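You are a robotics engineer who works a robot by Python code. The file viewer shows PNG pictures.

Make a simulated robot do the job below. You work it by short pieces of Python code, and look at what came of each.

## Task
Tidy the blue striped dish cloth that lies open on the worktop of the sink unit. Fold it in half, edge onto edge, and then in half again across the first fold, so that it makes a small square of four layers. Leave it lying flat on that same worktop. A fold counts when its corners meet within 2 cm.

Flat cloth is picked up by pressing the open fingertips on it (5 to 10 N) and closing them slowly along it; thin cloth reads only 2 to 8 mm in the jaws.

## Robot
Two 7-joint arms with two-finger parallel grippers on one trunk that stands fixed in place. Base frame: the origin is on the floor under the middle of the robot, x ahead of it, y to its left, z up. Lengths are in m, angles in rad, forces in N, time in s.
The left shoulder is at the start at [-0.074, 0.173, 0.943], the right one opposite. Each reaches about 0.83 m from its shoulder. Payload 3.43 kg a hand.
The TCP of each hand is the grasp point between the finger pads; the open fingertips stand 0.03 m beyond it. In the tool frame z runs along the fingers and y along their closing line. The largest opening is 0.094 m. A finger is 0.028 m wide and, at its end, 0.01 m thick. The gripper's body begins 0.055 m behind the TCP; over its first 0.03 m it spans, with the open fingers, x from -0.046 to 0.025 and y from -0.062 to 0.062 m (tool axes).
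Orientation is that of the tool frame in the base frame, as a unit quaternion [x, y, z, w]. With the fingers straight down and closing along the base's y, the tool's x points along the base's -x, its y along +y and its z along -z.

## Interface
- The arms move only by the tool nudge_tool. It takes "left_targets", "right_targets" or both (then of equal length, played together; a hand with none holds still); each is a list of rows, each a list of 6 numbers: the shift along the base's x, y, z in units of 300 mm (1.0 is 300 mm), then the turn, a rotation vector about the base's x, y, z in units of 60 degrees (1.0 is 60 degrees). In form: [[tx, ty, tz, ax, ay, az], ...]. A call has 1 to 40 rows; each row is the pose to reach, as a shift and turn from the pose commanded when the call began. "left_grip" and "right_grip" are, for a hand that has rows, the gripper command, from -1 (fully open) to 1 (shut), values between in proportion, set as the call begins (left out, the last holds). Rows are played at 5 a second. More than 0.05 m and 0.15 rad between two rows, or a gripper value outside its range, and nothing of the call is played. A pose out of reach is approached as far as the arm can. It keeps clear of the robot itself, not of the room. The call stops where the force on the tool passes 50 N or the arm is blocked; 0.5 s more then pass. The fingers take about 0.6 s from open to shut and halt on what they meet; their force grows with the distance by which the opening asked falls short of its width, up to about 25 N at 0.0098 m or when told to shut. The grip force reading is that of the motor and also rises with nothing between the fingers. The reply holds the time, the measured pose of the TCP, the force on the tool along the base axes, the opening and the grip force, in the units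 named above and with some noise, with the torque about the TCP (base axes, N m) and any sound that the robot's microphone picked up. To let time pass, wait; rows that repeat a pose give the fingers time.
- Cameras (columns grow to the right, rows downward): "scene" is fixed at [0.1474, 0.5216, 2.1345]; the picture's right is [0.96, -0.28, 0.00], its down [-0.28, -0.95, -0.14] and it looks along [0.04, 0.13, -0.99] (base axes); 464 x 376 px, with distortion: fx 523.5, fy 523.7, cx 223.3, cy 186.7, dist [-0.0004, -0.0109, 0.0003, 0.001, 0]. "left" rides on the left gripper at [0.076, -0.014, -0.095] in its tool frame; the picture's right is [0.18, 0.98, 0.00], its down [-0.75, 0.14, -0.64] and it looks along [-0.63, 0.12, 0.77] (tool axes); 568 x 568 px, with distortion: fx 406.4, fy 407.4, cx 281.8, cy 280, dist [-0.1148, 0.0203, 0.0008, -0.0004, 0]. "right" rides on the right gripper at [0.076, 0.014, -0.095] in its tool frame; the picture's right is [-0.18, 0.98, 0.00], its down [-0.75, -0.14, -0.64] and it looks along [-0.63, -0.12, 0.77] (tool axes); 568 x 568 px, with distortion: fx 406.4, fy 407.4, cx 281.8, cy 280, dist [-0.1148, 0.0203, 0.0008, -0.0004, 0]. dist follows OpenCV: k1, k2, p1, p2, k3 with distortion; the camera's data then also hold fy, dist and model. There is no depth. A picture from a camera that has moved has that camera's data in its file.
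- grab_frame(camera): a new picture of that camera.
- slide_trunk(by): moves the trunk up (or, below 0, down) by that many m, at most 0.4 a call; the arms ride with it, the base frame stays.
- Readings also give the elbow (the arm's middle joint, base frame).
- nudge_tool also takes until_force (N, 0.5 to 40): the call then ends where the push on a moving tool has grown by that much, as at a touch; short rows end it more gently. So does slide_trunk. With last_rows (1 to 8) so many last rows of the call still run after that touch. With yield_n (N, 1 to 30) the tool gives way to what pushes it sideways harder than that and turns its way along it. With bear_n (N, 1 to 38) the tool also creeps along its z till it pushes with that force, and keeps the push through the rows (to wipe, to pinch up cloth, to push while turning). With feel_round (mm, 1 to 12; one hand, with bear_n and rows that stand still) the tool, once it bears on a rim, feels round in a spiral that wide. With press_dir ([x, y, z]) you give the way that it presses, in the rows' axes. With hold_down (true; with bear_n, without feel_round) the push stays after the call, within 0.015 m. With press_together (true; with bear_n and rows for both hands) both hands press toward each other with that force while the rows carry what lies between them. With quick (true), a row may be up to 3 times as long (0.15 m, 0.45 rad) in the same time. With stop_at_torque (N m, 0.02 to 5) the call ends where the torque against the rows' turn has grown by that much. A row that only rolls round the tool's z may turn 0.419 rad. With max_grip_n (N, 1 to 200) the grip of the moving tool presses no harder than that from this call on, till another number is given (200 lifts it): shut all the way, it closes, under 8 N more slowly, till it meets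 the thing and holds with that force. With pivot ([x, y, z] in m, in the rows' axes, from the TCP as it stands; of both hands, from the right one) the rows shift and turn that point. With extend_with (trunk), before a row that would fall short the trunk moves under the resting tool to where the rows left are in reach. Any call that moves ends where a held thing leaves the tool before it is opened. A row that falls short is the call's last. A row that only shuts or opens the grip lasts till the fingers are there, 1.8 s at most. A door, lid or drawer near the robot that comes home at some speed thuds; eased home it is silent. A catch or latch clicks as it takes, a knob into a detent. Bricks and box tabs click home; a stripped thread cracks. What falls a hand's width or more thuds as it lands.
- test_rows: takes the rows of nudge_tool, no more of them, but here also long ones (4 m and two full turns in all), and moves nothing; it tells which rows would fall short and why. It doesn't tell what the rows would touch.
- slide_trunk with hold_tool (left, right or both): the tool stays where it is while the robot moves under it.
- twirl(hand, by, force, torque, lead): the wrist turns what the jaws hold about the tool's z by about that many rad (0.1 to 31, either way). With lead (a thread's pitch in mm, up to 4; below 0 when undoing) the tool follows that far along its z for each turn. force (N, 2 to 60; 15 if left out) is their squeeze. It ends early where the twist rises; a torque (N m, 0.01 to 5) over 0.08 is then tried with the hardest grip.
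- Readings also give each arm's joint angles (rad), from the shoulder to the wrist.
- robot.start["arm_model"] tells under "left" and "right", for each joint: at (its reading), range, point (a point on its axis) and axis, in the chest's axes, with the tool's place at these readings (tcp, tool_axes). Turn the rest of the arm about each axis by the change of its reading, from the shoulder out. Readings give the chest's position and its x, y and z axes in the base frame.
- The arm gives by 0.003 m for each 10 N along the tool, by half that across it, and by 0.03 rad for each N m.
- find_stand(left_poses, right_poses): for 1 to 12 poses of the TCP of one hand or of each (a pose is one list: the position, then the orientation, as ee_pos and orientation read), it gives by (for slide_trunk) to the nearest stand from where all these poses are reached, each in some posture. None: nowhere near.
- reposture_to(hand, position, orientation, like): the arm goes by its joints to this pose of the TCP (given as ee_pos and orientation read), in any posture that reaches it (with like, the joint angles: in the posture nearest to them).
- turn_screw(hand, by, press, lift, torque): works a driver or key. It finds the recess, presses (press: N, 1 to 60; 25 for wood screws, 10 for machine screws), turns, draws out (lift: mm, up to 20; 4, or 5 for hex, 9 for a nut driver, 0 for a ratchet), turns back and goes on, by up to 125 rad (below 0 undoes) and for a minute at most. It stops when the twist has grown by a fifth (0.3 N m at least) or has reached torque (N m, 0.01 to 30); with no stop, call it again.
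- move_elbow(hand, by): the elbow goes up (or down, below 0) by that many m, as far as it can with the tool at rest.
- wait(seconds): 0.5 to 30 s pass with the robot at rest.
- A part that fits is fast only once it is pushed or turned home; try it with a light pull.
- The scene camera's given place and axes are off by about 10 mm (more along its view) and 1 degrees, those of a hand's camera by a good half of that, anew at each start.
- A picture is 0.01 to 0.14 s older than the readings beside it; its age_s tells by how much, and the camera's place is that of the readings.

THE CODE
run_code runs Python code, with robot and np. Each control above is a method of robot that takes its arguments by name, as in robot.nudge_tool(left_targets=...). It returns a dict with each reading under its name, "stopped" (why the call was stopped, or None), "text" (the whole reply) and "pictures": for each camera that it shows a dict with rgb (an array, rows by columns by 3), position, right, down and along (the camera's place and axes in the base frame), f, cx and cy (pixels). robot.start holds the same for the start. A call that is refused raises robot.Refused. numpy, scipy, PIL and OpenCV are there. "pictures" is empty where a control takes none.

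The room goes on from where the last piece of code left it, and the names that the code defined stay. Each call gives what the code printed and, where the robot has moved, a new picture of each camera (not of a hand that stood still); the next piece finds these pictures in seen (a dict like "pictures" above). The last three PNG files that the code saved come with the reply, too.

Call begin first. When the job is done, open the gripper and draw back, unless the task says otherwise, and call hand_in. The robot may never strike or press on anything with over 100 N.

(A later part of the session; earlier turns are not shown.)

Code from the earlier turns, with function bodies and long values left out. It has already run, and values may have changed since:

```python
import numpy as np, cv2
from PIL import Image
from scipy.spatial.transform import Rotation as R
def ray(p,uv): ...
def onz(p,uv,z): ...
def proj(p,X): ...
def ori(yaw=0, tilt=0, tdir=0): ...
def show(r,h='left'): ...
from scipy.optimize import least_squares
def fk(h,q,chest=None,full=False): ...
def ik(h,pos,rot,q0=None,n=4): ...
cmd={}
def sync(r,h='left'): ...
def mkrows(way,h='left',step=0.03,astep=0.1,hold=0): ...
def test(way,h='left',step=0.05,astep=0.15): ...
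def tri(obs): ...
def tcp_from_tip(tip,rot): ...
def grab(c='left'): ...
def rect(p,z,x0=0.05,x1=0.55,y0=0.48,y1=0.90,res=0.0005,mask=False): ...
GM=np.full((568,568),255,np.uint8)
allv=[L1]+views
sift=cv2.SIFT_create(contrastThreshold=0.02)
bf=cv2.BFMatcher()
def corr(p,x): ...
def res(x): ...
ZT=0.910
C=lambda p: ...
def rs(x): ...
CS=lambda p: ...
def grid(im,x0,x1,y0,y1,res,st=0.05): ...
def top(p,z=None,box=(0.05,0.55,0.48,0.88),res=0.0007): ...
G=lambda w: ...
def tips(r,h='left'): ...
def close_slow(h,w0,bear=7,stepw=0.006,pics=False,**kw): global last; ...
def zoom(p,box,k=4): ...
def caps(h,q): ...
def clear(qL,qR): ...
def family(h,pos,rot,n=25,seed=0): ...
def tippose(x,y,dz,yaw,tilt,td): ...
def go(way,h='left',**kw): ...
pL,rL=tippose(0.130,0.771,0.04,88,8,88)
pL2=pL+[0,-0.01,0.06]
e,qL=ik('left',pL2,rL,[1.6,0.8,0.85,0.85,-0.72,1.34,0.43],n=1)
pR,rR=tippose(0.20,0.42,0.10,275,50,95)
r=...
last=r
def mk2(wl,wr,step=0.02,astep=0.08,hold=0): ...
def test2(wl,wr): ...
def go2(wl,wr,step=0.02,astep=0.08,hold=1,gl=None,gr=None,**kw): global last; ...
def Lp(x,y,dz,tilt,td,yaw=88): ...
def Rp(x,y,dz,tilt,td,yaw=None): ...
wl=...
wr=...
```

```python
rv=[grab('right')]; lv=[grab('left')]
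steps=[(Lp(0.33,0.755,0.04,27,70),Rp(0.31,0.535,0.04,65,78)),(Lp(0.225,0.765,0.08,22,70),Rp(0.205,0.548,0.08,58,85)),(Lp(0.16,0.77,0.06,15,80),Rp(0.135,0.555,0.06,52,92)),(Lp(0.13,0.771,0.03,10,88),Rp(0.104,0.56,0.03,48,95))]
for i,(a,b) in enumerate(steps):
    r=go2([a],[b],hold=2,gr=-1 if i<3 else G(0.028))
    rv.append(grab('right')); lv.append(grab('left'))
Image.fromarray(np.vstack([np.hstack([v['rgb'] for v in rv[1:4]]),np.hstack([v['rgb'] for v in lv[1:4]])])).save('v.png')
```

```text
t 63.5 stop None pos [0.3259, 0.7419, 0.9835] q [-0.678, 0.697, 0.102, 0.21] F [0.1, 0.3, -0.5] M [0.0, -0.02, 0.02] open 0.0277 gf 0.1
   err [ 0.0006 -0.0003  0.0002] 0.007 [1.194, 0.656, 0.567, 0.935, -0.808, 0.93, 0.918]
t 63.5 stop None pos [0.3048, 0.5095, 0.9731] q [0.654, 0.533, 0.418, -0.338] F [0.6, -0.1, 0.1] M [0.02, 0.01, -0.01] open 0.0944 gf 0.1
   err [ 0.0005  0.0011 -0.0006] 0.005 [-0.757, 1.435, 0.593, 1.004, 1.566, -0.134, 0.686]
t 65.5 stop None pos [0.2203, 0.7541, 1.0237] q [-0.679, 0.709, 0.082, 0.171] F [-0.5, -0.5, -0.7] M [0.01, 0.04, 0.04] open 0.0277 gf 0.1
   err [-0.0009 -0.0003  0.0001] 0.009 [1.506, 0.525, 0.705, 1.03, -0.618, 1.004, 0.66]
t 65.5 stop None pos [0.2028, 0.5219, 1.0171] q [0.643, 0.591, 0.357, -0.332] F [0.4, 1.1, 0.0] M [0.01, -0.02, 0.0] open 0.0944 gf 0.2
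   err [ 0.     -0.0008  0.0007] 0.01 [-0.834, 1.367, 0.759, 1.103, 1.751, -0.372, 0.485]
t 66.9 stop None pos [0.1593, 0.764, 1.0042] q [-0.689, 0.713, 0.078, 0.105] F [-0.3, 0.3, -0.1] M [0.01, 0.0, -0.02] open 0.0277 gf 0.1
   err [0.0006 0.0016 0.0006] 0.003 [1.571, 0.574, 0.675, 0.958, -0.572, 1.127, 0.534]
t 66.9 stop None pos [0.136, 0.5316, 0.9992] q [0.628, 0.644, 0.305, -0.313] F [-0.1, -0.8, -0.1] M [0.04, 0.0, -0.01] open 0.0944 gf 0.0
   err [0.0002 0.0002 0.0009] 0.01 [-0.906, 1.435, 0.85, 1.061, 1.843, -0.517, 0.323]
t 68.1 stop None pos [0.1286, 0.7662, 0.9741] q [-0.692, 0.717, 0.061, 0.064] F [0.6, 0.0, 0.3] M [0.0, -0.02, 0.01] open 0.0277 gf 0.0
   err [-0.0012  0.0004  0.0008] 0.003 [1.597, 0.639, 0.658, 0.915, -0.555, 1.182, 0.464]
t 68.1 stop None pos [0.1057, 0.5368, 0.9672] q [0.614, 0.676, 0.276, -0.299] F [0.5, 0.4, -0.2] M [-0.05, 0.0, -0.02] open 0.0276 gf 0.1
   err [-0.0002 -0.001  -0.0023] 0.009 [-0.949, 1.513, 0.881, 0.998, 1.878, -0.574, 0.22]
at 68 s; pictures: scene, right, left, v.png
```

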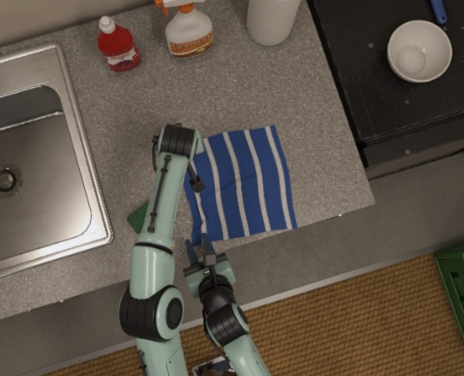

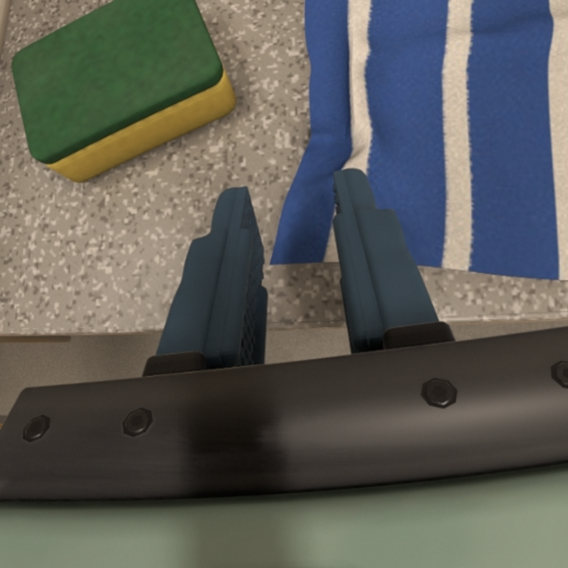

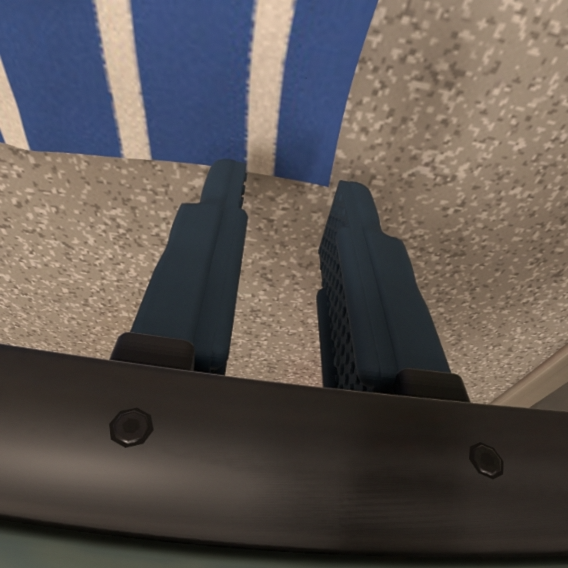

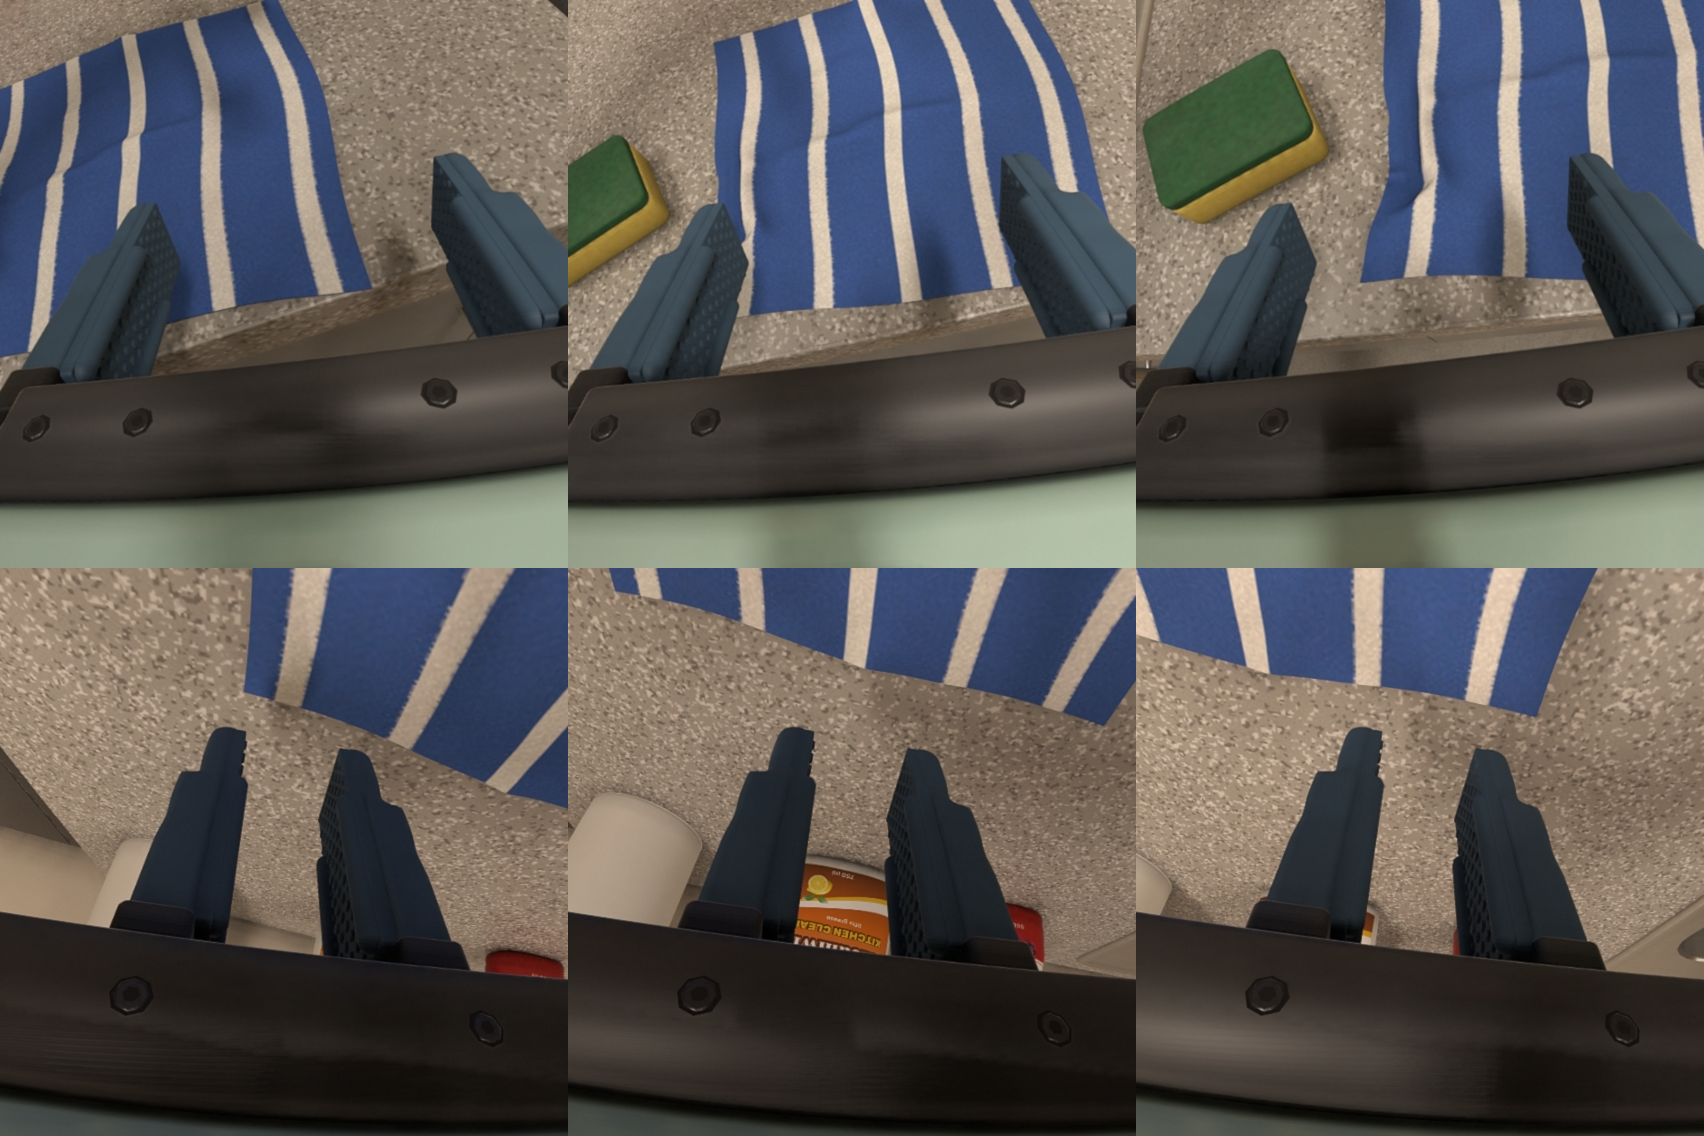

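```python
GMR=GM[:,::-1].copy()
cv2.fillPoly(GMR,[np.array([[420,145],[470,145],[568,230],[568,400],[420,400]]),np.array([[0,360],[568,315],[568,568],[0,568]])],0)
def feats(p,gm):
    im,mx,my=rect(p,0.91,x0=-0.08,y0=0.523,x1=0.515,res=0.0007,mask=True)
    m=cv2.remap(gm,mx,my,cv2.INTER_NEAREST); m=cv2.erode(m,np.ones((9,9),np.uint8))
    kp,de=sift.detectAndCompute(cv2.cvtColor(im,cv2.COLOR_RGB2GRAY),m)
    xy=np.array([k.pt for k in kp])
    uv=np.stack([cv2.remap(a,xy[:,:1].astype(np.float32),xy[:,1:].astype(np.float32),cv2.INTER_LINEAR)[:,0] for a in(mx,my)],1)
    return xy,de,uv
LV=[C(p) for p in allv]; FLv=[feats(p,GM) for p in LV]; FRv=[feats(p,GMR) for p in rv]
M2=[]
for i,fr in enumerate(FRv):
    for j,fl in enumerate(FLv):
        ms=[a for a,b in bf.knnMatch(fr[1],fl[1],k=2) if a.distance<0.8*b.distance and np.linalg.norm(fr[0][a.queryIdx]-fl[0][a.trainIdx])<30]
        if len(ms)<12: continue
        a=np.array([m.queryIdx for m in ms]);b=np.array([m.trainIdx for m in ms])
        H,inl=cv2.estimateAffine2D(fr[0][a],fl[0][b],ransacReprojThreshold=2); inl=inl[:,0]>0
        if inl.sum()>=12:
            k=np.where(inl)[0][::max(1,inl.sum()//30)]
            M2.append((i,fr[2][a[k]],onz(LV[j],fl[2][b[k]],ZT))); print(i,j,inl.sum(),end='; ')
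def res2(x):
    return np.r_[np.concatenate([(onz(corr(rv[i],x),a,ZT)-X)[:,:2].ravel() for i,a,X in M2])/0.001,x[:3]/0.01*5,x[3:]/0.005*5]
so=least_squares(res2,np.zeros(6),loss='soft_l1');XR=so.x;print(XR,np.std(res2(np.zeros(6))),np.std(so.fun))
CR=lambda p: corr(p,XR)
def overlay(h,r=None,k=2):
    r=r or last
    p=(C if h=='left' else CR)(grab(h)); im=np.array(Image.fromarray(p['rgb']).resize((568*k,568*k),Image.LANCZOS))
    T=tips(r,h)
    for u in proj(p,T): cv2.drawMarker(im,tuple(int(round((a+.5)*k-.5)) for a in u),(0,255,0),cv2.MARKER_CROSS,10,1)
    T[:,2]=ZT+0.002
    for u in proj(p,T): cv2.drawMarker(im,tuple(int(round((a+.5)*k-.5)) for a in u),(255,0,0),cv2.MARKER_CROSS,10,1)
    return im[:420*k,100*k:480*k]
Image.fromarray(np.hstack([overlay('right'),overlay('left')])).save('a.png')
print(onz(CR(rv[4]),[(270,263),(325,262),(445,267)],ZT+.002),onz(CR(rv[1]),[(371,289),(277,0)],ZT+.002),onz(C(lv[4]),[(329,185)],ZT+.002),onz(C(lv[1]),[(244,124)],ZT+.002))
Image.fromarray(np.hstack([top(CR(rv[4]),box=(0.03,0.23,0.48,0.68),res=0.0003),top(CR(rv[2]),box=(0.0,0.4,0.45,0.85),res=0.0006)])).save('t.png')
```

```text
0 0 124; 0 1 18; 0 2 68; 0 3 23; 0 4 50; 0 6 56; 1 0 59; 1 1 184; 1 2 29; 1 3 164; 1 4 76; 1 5 40; 2 0 395; 2 1 22; 2 2 137; 2 4 24; 2 5 82; 2 6 294; 3 0 279; 3 2 68; 3 4 13; 3 5 21; 3 6 238; 4 0 118; 4 2 27; 4 6 89; [ 0.0076 -0.0004 -0.0032 -0.0054  0.005   0.0022] 2.3196111860677657 1.0119564542418074
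[[0.0886 0.5503 0.912 ]
 [0.1129 0.5494 0.912 ]
 [0.1639 0.5446 0.912 ]] [[0.3322 0.5195 0.912 ]
 [0.3557 0.7613 0.912 ]] [[0.1109 0.7836 0.912 ]] [[0.3557 0.7672 0.912 ]]
at 68 s; pictures: a.png, t.png
```

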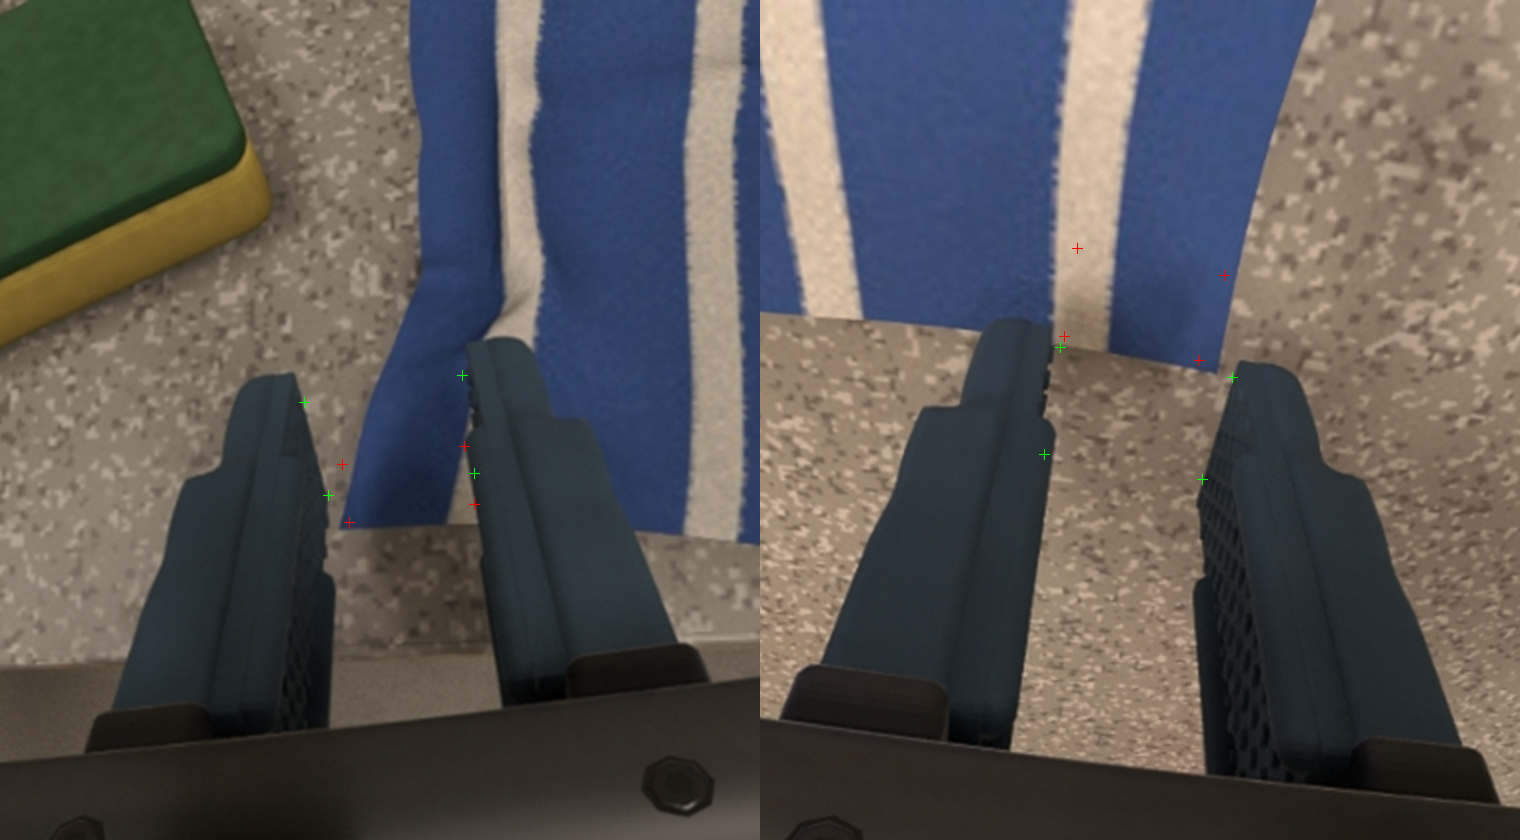

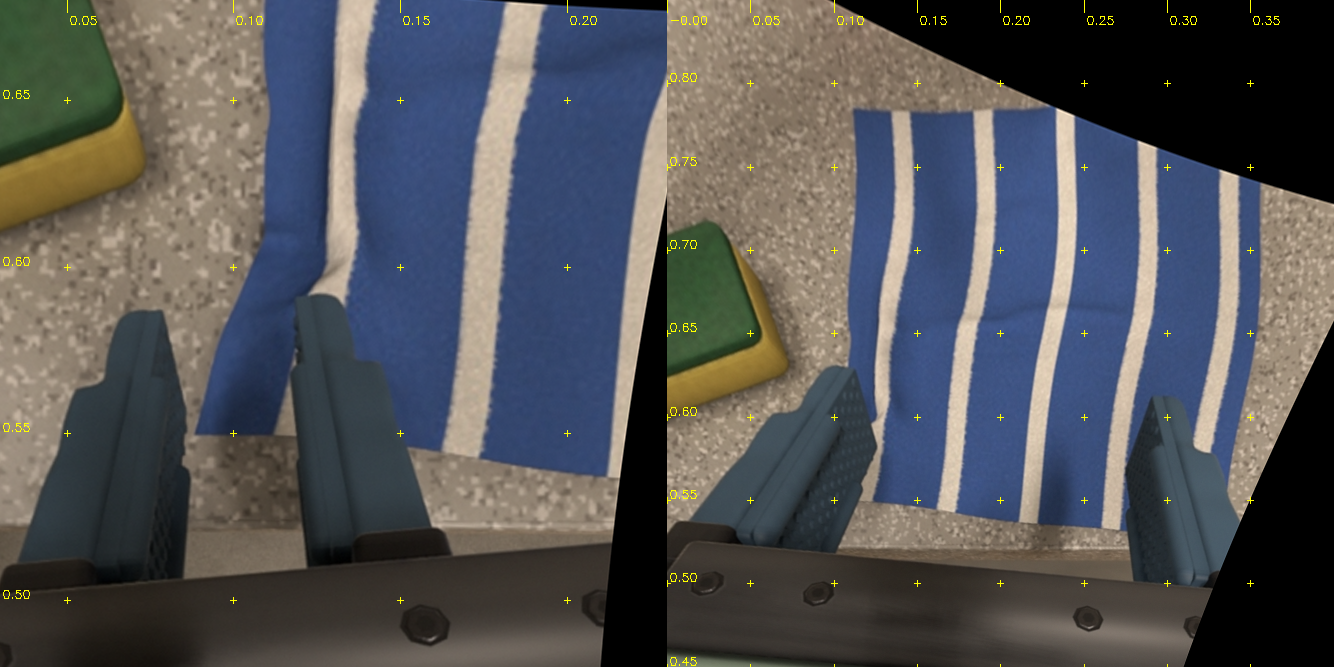

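```python
r=go([Rp(0.1115,0.568,0.012,48,93)],'right',hold=2,step=0.01)
r=go([Rp(0.1115,0.568,-0.012,48,93)],'right',step=0.002,until_force=2.5)
print(tips(r,'right'))
r=robot.nudge_tool(right_targets=[[0]*6]*5,bear_n=7,press_dir=[0,0,-1]);show(r,'right');last=r;sync(r,'right')
print(tips(r,'right'))
```

```text
t 69.1 stop None pos [0.1137, 0.545, 0.9541] q [0.629, 0.661, 0.28, -0.297] F [0.0, 0.5, 0.0] M [0.02, 0.03, -0.01] open 0.0276 gf 0.2
t 71.4 stop stopped in row 9 (right hand): the force on the tool changed by as much as was asked; the commanded pose now lies on the row's line, as far along as the tool got pos [0.1126, 0.5466, 0.9419] q [0.63, 0.661, 0.281, -0.296] F [-0.1, -0.1, 1.1] M [0.01, -0.03, 0.02] open 0.0276 gf 0.0
err 0.014420682091565112 ["right joints allow a turn about the tool's z of: [3.142, -3.142]", "stopped in row 9 (right hand): the force on the tool changed by as much as was asked; the commanded pose now lies on the row's line, as far along as the tool got"]
[[0.098  0.5616 0.9145]
 [0.0974 0.5749 0.9294]
 [0.1256 0.5629 0.9144]
 [0.125  0.5763 0.9293]]
t 72.5 stop None pos [0.1124, 0.5468, 0.9416] q [0.628, 0.662, 0.282, -0.295] F [0.3, 0.3, 6.5] M [0.1, 0.02, -0.03] open 0.0276 gf 0.1
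[[0.0979 0.5618 0.9141]
 [0.0972 0.5751 0.929 ]
 [0.1255 0.5632 0.9142]
 [0.1247 0.5765 0.9291]]
at 73 s; pictures: scene, right
```

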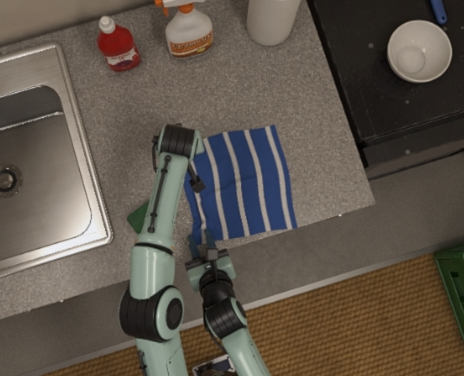

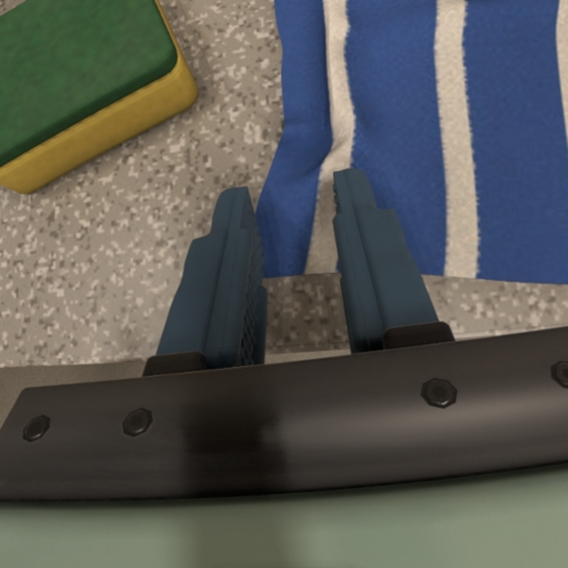

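```python
ims=[]
r=close_slow('right',0.028,stepw=0.005,pics=True,press_dir=[0,0,-1])
Image.fromarray(np.hstack([i[80:380,170:430] for i in ims])).save('a.png')
```

```text
t 74.0 stop None pos [0.1128, 0.5466, 0.9415] q [0.629, 0.661, 0.281, -0.296] F [-0.4, -0.1, 8.3] M [0.09, -0.03, 0.02] open 0.023 gf 0.3
t 74.8 stop None pos [0.1128, 0.5468, 0.9416] q [0.63, 0.661, 0.28, -0.296] F [1.4, -1.3, 5.8] M [0.07, -0.08, -0.02] open 0.018 gf 0.3
t 80.3 stop None pos [0.1125, 0.5466, 0.9415] q [0.628, 0.66, 0.283, -0.299] F [0.9, 0.9, 5.2] M [0.12, 0.01, 0.03] open 0.0131 gf 0.0
t 81.6 stop None pos [0.1122, 0.5467, 0.9415] q [0.628, 0.66, 0.284, -0.297] F [-0.3, 0.3, 7.2] M [0.1, -0.02, 0.03] open 0.0072 gf 0.0
t 82.9 stop None pos [0.1124, 0.5467, 0.9414] q [0.628, 0.661, 0.281, -0.299] F [-0.6, -0.6, 6.4] M [0.12, 0.02, -0.02] open 0.002 gf 19.2
at 83 s; pictures: scene, right, a.png
```

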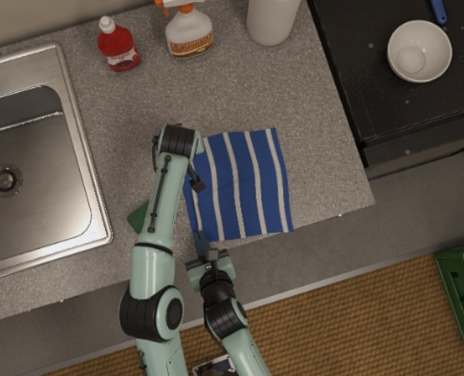

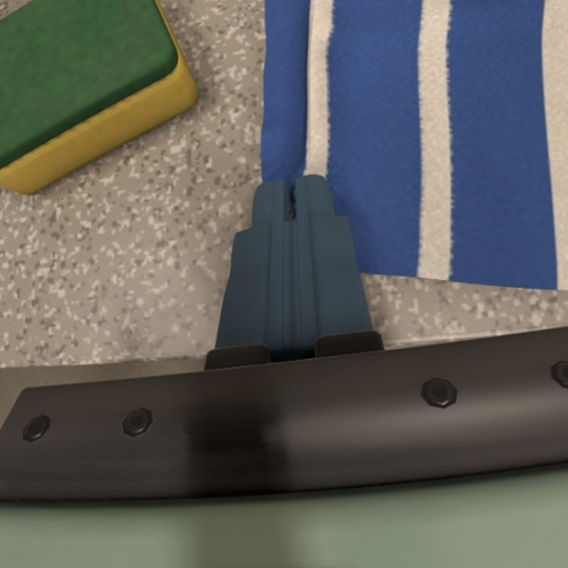

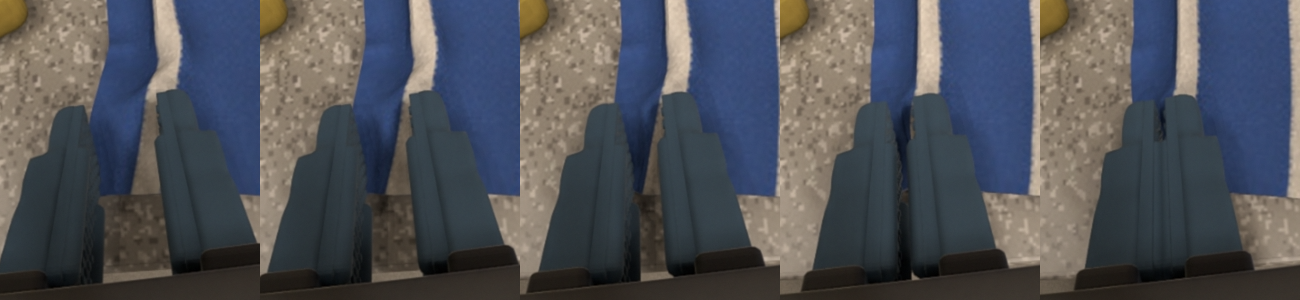

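```python
p,rr=cmd['right']
r=go([(p+[0,0,0.006],rr)],'right',step=0.003,hold=2)
r=go([Lp(0.131,0.773,0.015,6,88)],hold=2,step=0.01)
print(tips(r))
Image.fromarray(np.hstack([overlay('left')])).save('a.png')
Image.fromarray(np.hstack([top(C(grab()),box=(0.03,0.23,0.68,0.88),res=0.0003),top(CS(grab('scene')),box=(0.0,0.4,0.45,0.85),res=0.0006)])).save('t.png')
```

```text
t 83.8 stop None pos [0.111, 0.5456, 0.9447] q [0.63, 0.661, 0.28, -0.296] F [-0.3, -0.4, 0.0] M [0.03, -0.03, -0.02] open 0.002 gf 18.8
t 84.8 stop None pos [0.1323, 0.7695, 0.9557] q [-0.693, 0.719, 0.037, 0.04] F [0.3, -0.3, 0.1] M [-0.03, 0.01, -0.01] open 0.0277 gf 0.1
[[0.1467 0.7822 0.927 ]
 [0.146  0.7623 0.9248]
 [0.119  0.7832 0.9269]
 [0.1183 0.7633 0.9248]]
at 85 s; pictures: scene, left, a.png, t.png
```

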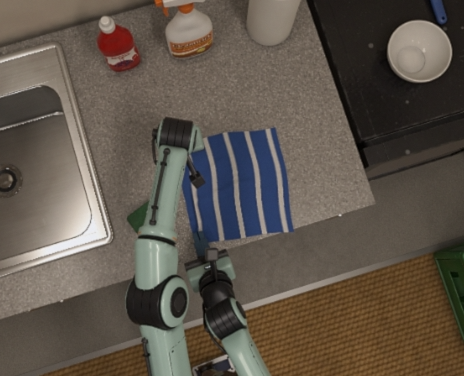

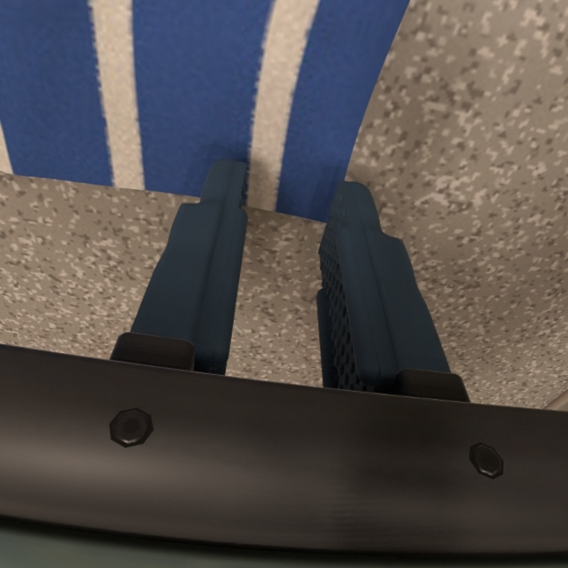

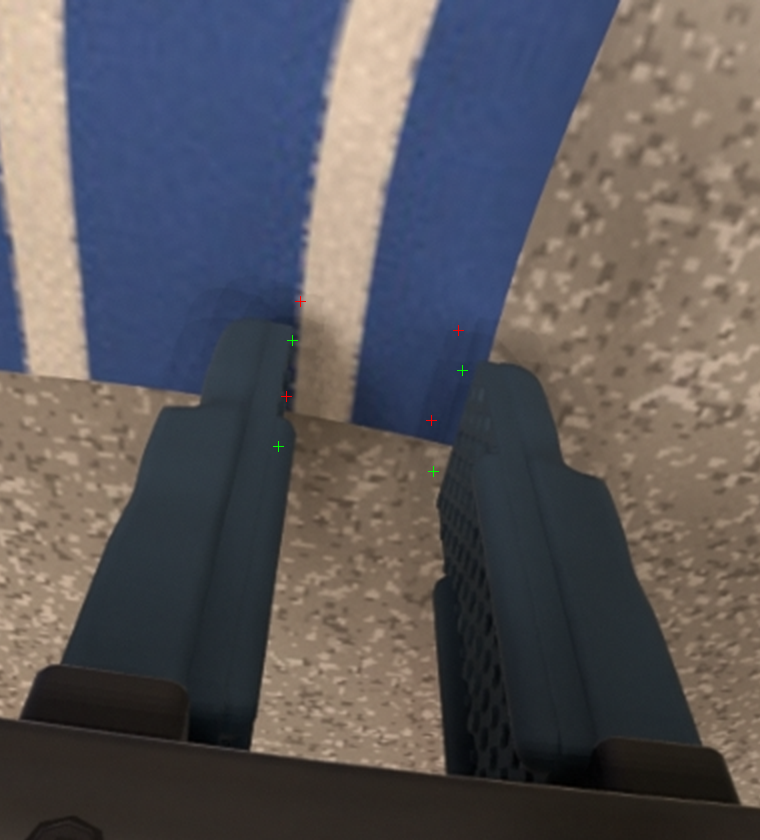

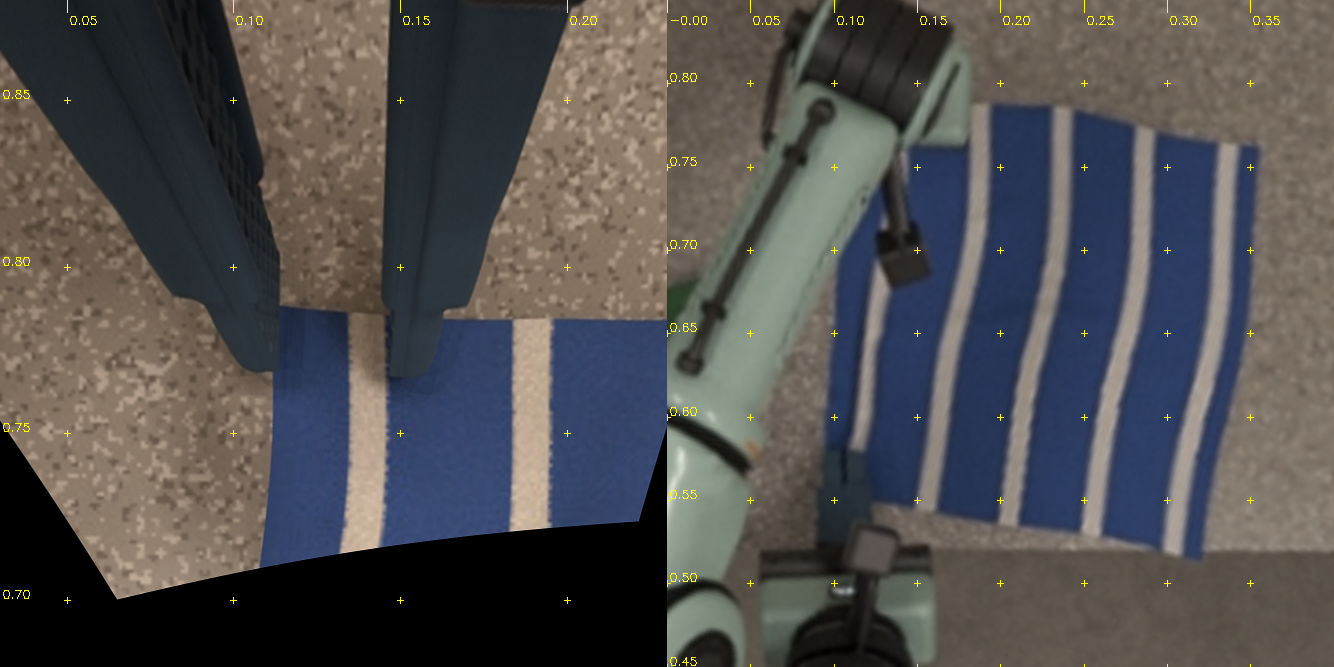

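```python
r=go([Lp(0.1335,0.774,-0.012,6,88)],step=0.002,until_force=2.5)
r=robot.nudge_tool(left_targets=[[0]*6]*5,bear_n=7);show(r);last=r;sync(r)
print(tips(r))
ims=[grab()['rgb']]
r=close_slow('left',0.028,stepw=0.005,pics=True)
Image.fromarray(np.hstack([i[60:360,170:430] for i in ims])).save('a.png')
```

```text
t 87.2 stop stopped in row 10 (left hand): the force on the tool changed by as much as was asked; the commanded pose now lies on the row's line, as far along as the tool got pos [0.1323, 0.7697, 0.9426] q [-0.693, 0.719, 0.038, 0.039] F [-0.8, 0.3, 0.3] M [-0.01, 0.06, 0.02] open 0.0277 gf 0.0
err 0.011827313366601616 ["left joints allow a turn about the tool's z of: [3.491, -2.793]", "stopped in row 10 (left hand): the force on the tool changed by as much as was asked; the commanded pose now lies on the row's line, as far along as the tool got"]
t 88.4 stop None pos [0.1325, 0.7701, 0.9422] q [-0.693, 0.719, 0.036, 0.037] F [0.4, 1.1, 5.9] M [-0.07, 0.05, 0.0] open 0.0277 gf 0.0
[[0.1468 0.7826 0.9134]
 [0.1461 0.7627 0.9113]
 [0.1191 0.7836 0.9134]
 [0.1184 0.7638 0.9113]]
t 89.2 stop None pos [0.1325, 0.77, 0.9422] q [-0.693, 0.719, 0.037, 0.038] F [-0.4, 1.1, 6.4] M [-0.04, 0.05, 0.02] open 0.0229 gf 0.8
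t 90.0 stop None pos [0.1326, 0.7699, 0.9422] q [-0.693, 0.719, 0.038, 0.039] F [0.2, 0.6, 7.3] M [-0.06, 0.03, -0.04] open 0.0181 gf 0.2
t 95.4 stop None pos [0.1327, 0.77, 0.9422] q [-0.693, 0.719, 0.038, 0.039] F [-1.8, -1.3, 6.7] M [-0.11, 0.0, -0.01] open 0.0134 gf 0.4
t 96.8 stop None pos [0.1325, 0.77, 0.9414] q [-0.694, 0.718, 0.038, 0.038] F [-1.4, -1.1, 7.8] M [-0.1, 0.04, 0.01] open 0.008 gf 0.1
t 98.0 stop None pos [0.1325, 0.77, 0.9415] q [-0.694, 0.718, 0.039, 0.038] F [-0.4, 0.4, 7.4] M [-0.08, 0.04, 0.0] open 0.0022 gf 15.1
at 98 s; pictures: scene, left, a.png
```

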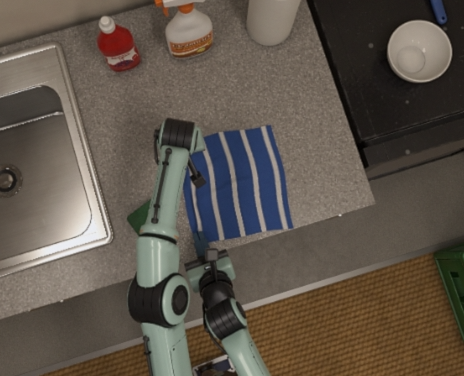

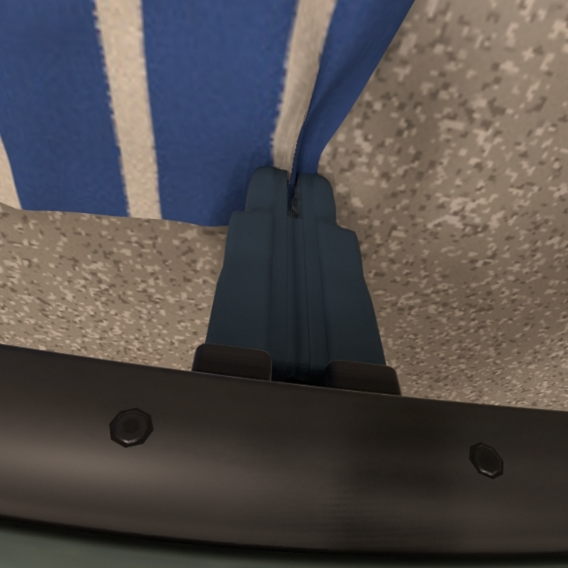

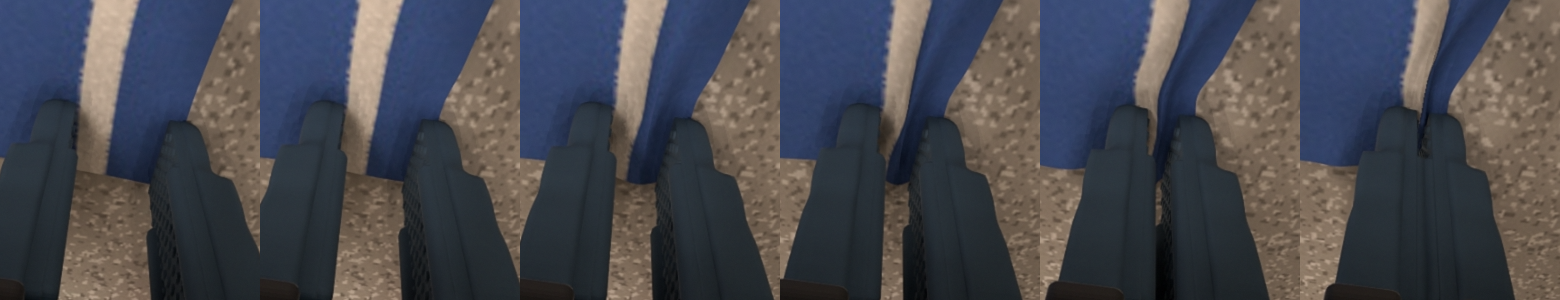

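```python
def tipc(r,h):
    return np.array(r[h+'_ee_pos'])+R.from_quat(r[h+'_orientation']).apply([0,0,0.03])
p,rr=cmd['left']
r=go([(p+[0,0,0.006],rr)],step=0.003,hold=2)
sync(r,'right')
print(tipc(r,'left'),tipc(r,'right'))
r=go2([Lp(0.139,0.777,0.025,10,86,86)],[Rp(0.117,0.567,0.025,49,92)],step=0.005,hold=2)
Image.fromarray(np.hstack([top(CS(grab('scene')),box=(0.0,0.45,0.45,0.85),res=0.0005)])).save('t.png')
```

```text
t 99.0 stop None pos [0.1324, 0.7703, 0.9439] q [-0.694, 0.718, 0.037, 0.037] F [-0.3, 0.7, 1.1] M [-0.03, 0.02, 0.0] open 0.0024 gf 15.0
[0.1325 0.7734 0.9141] [0.1101 0.5684 0.9249]
t 100.7 stop None pos [0.1391, 0.773, 0.9689] q [-0.68, 0.728, 0.059, 0.061] F [0.7, 0.2, 0.3] M [0.0, 0.03, -0.04] open 0.0024 gf 14.8
   err [0.0005 0.0012 0.0006] 0.006 [1.536, 0.689, 0.625, 0.815, -0.557, 1.227, 0.421]
t 100.7 stop None pos [0.117, 0.5457, 0.9633] q [0.633, 0.654, 0.29, -0.297] F [0.9, 0.8, -0.7] M [0.04, -0.02, -0.01] open 0.002 gf 18.7
   err [-0.0008  0.0013 -0.0009] 0.005 [-0.967, 1.529, 0.85, 0.96, 1.843, -0.546, 0.293]
at 101 s; pictures: scene, right, left, t.png
```

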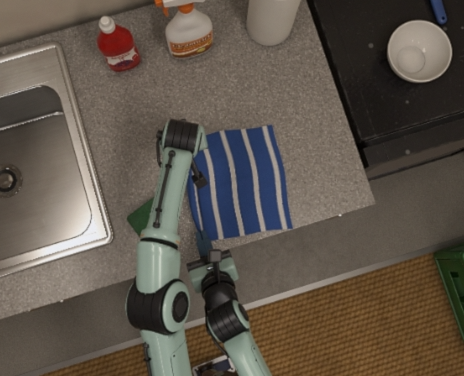

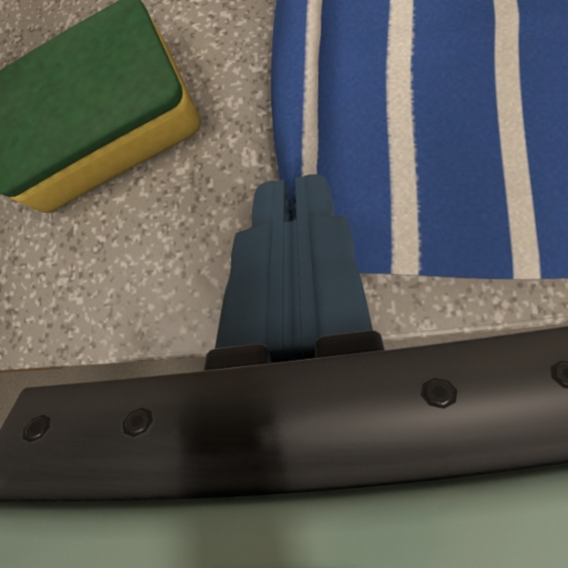

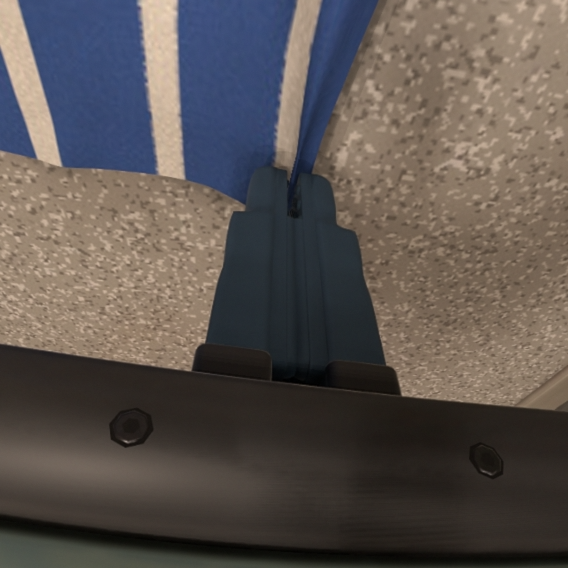

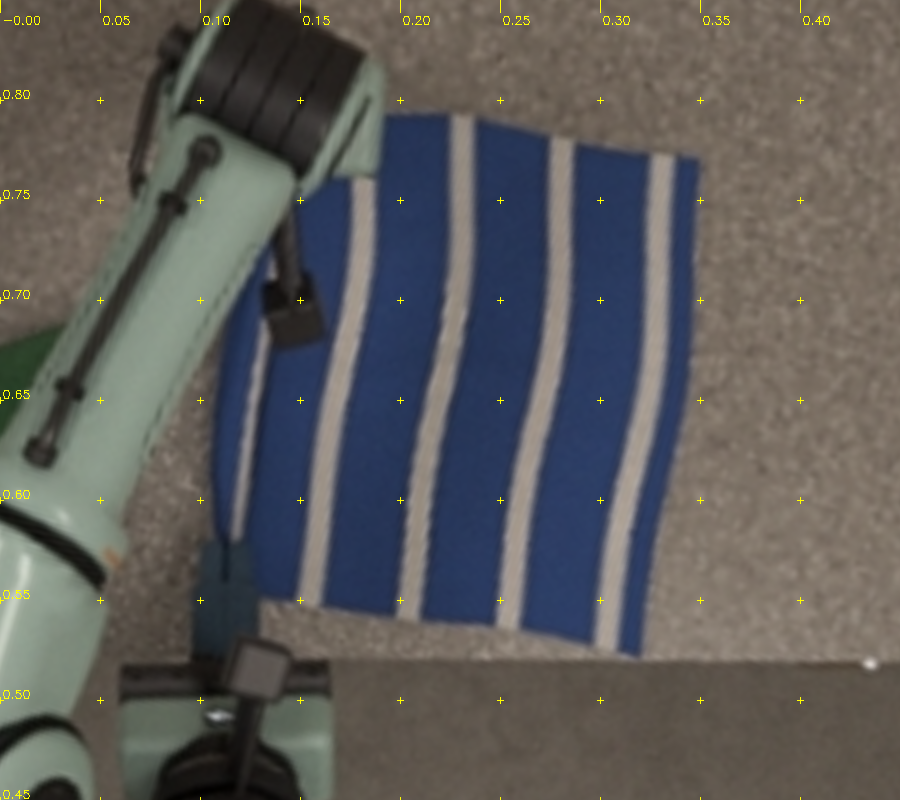

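```python
wl=[Lp(0.165,0.777,0.055,14,82,85),Lp(0.215,0.773,0.072,20,76,84),Lp(0.255,0.768,0.062,22,72,84)]
wr=[Rp(0.140,0.564,0.055,51,90),Rp(0.189,0.558,0.072,55,86),Rp(0.229,0.552,0.062,57,84)]
test2(wl,wr)
r=go2(wl,wr,step=0.006,hold=2)
Image.fromarray(np.hstack([top(CS(grab('scene')),box=(0.0,0.45,0.45,0.85),res=0.0005)])).save('t.png')
```

```text
4 every row is in reach
t 106.1 stop None pos [0.2506, 0.7563, 1.0058] q [-0.655, 0.731, 0.093, 0.167] F [-0.1, -2.7, -0.3] M [-0.05, -0.01, 0.0] open 0.0024 gf 14.9
   err [-0.0009 -0.001   0.0002] 0.008 [1.358, 0.578, 0.579, 0.963, -0.625, 0.998, 0.63]
t 106.1 stop None pos [0.2271, 0.5266, 0.9976] q [0.651, 0.59, 0.354, -0.32] F [-0.3, 3.7, -0.3] M [0.07, 0.02, 0.04] open 0.002 gf 18.4
   err [ 0.0007 -0.0004 -0.0011] 0.006 [-0.805, 1.454, 0.829, 0.997, 1.785, -0.422, 0.337]
at 106 s; pictures: scene, right, left, t.png
```

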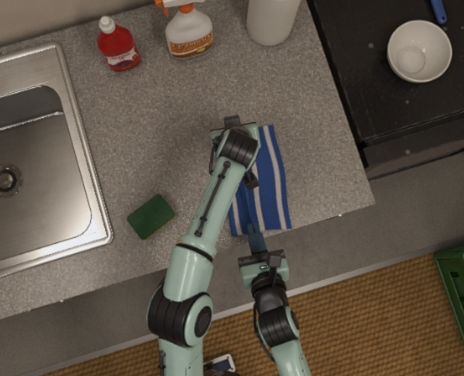

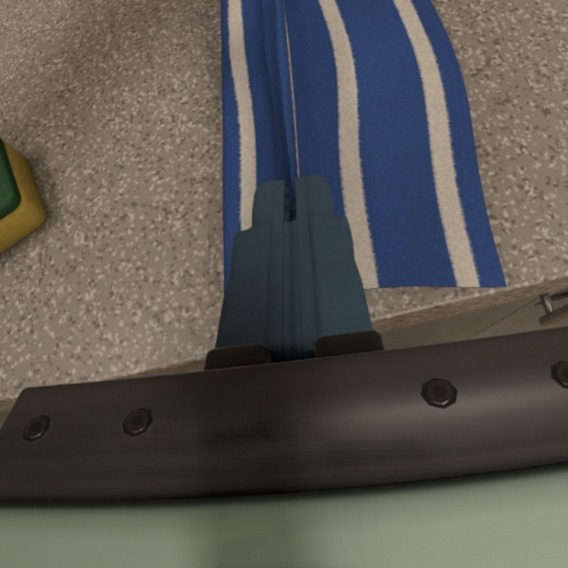

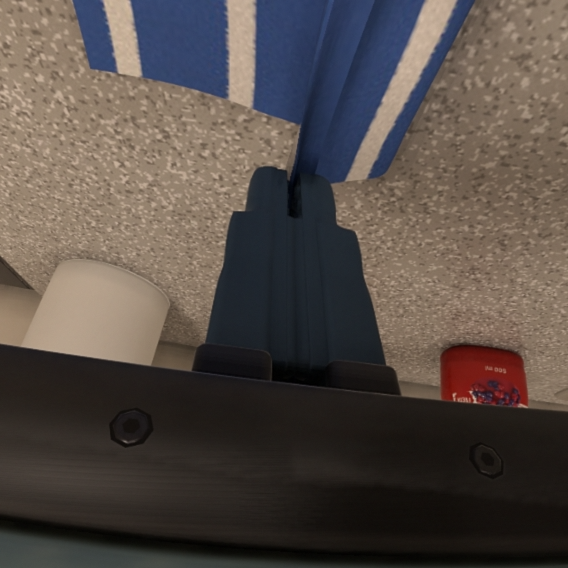

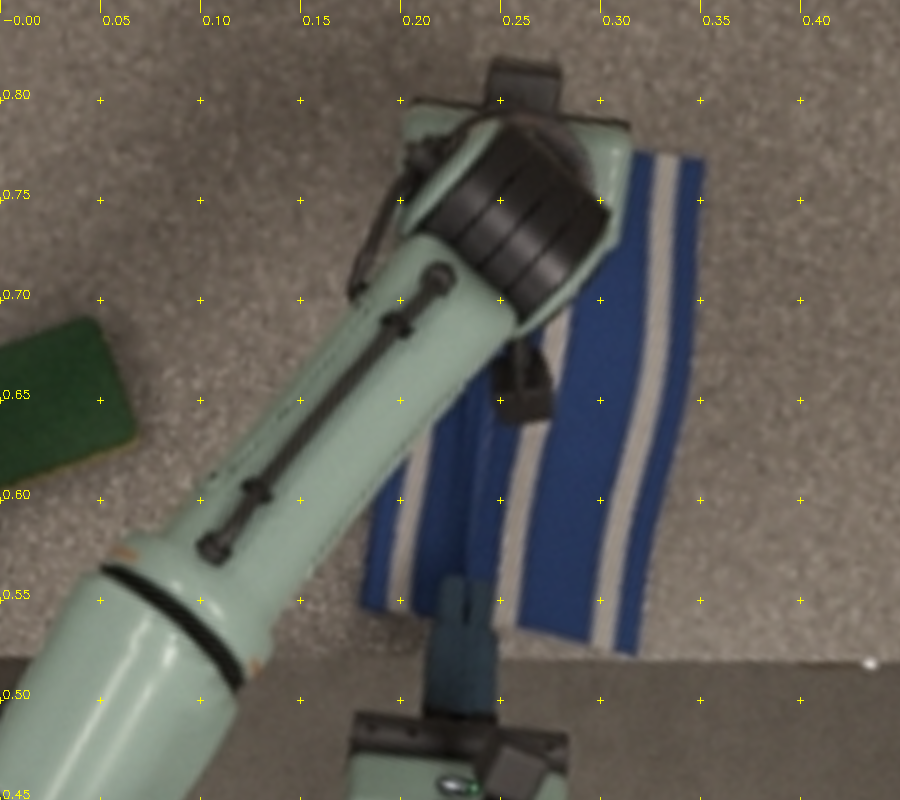

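```python
wl=[Lp(0.262,0.765,0.060,22,72,84),Lp(0.295,0.760,0.036,22,72,83),Lp(0.318,0.756,0.012,22,72,83)]
wr=[Rp(0.236,0.553,0.060,57,84),Rp(0.268,0.549,0.036,58,82),Rp(0.290,0.546,0.012,58,81)]
test2(wl,wr)
r=go2(wl,wr,step=0.005,hold=2)
Image.fromarray(np.hstack([top(CS(grab('scene')),box=(0.1,0.45,0.45,0.85),res=0.0005),top(CR(grab('right')),box=(0.1,0.45,0.45,0.85),res=0.0005)])).save('t.png')
```

```text
3 every row is in reach
t 110.1 stop None pos [0.3154, 0.7449, 0.9556] q [-0.652, 0.733, 0.099, 0.167] F [-0.4, -0.8, -0.9] M [0.01, 0.02, 0.0] open 0.0024 gf 14.8
   err [ 0.0009 -0.0004  0.    ] 0.009 [1.194, 0.731, 0.557, 0.855, -0.773, 0.995, 0.759]
t 110.1 stop None pos [0.2852, 0.5218, 0.9499] q [0.666, 0.568, 0.368, -0.314] F [0.0, -0.2, -0.7] M [0.02, 0.01, 0.04] open 0.002 gf 19.3
   err [-0.0008  0.0009  0.0015] 0.003 [-0.738, 1.578, 0.848, 0.867, 1.796, -0.375, 0.209]
at 110 s; pictures: scene, right, left, t.png
```

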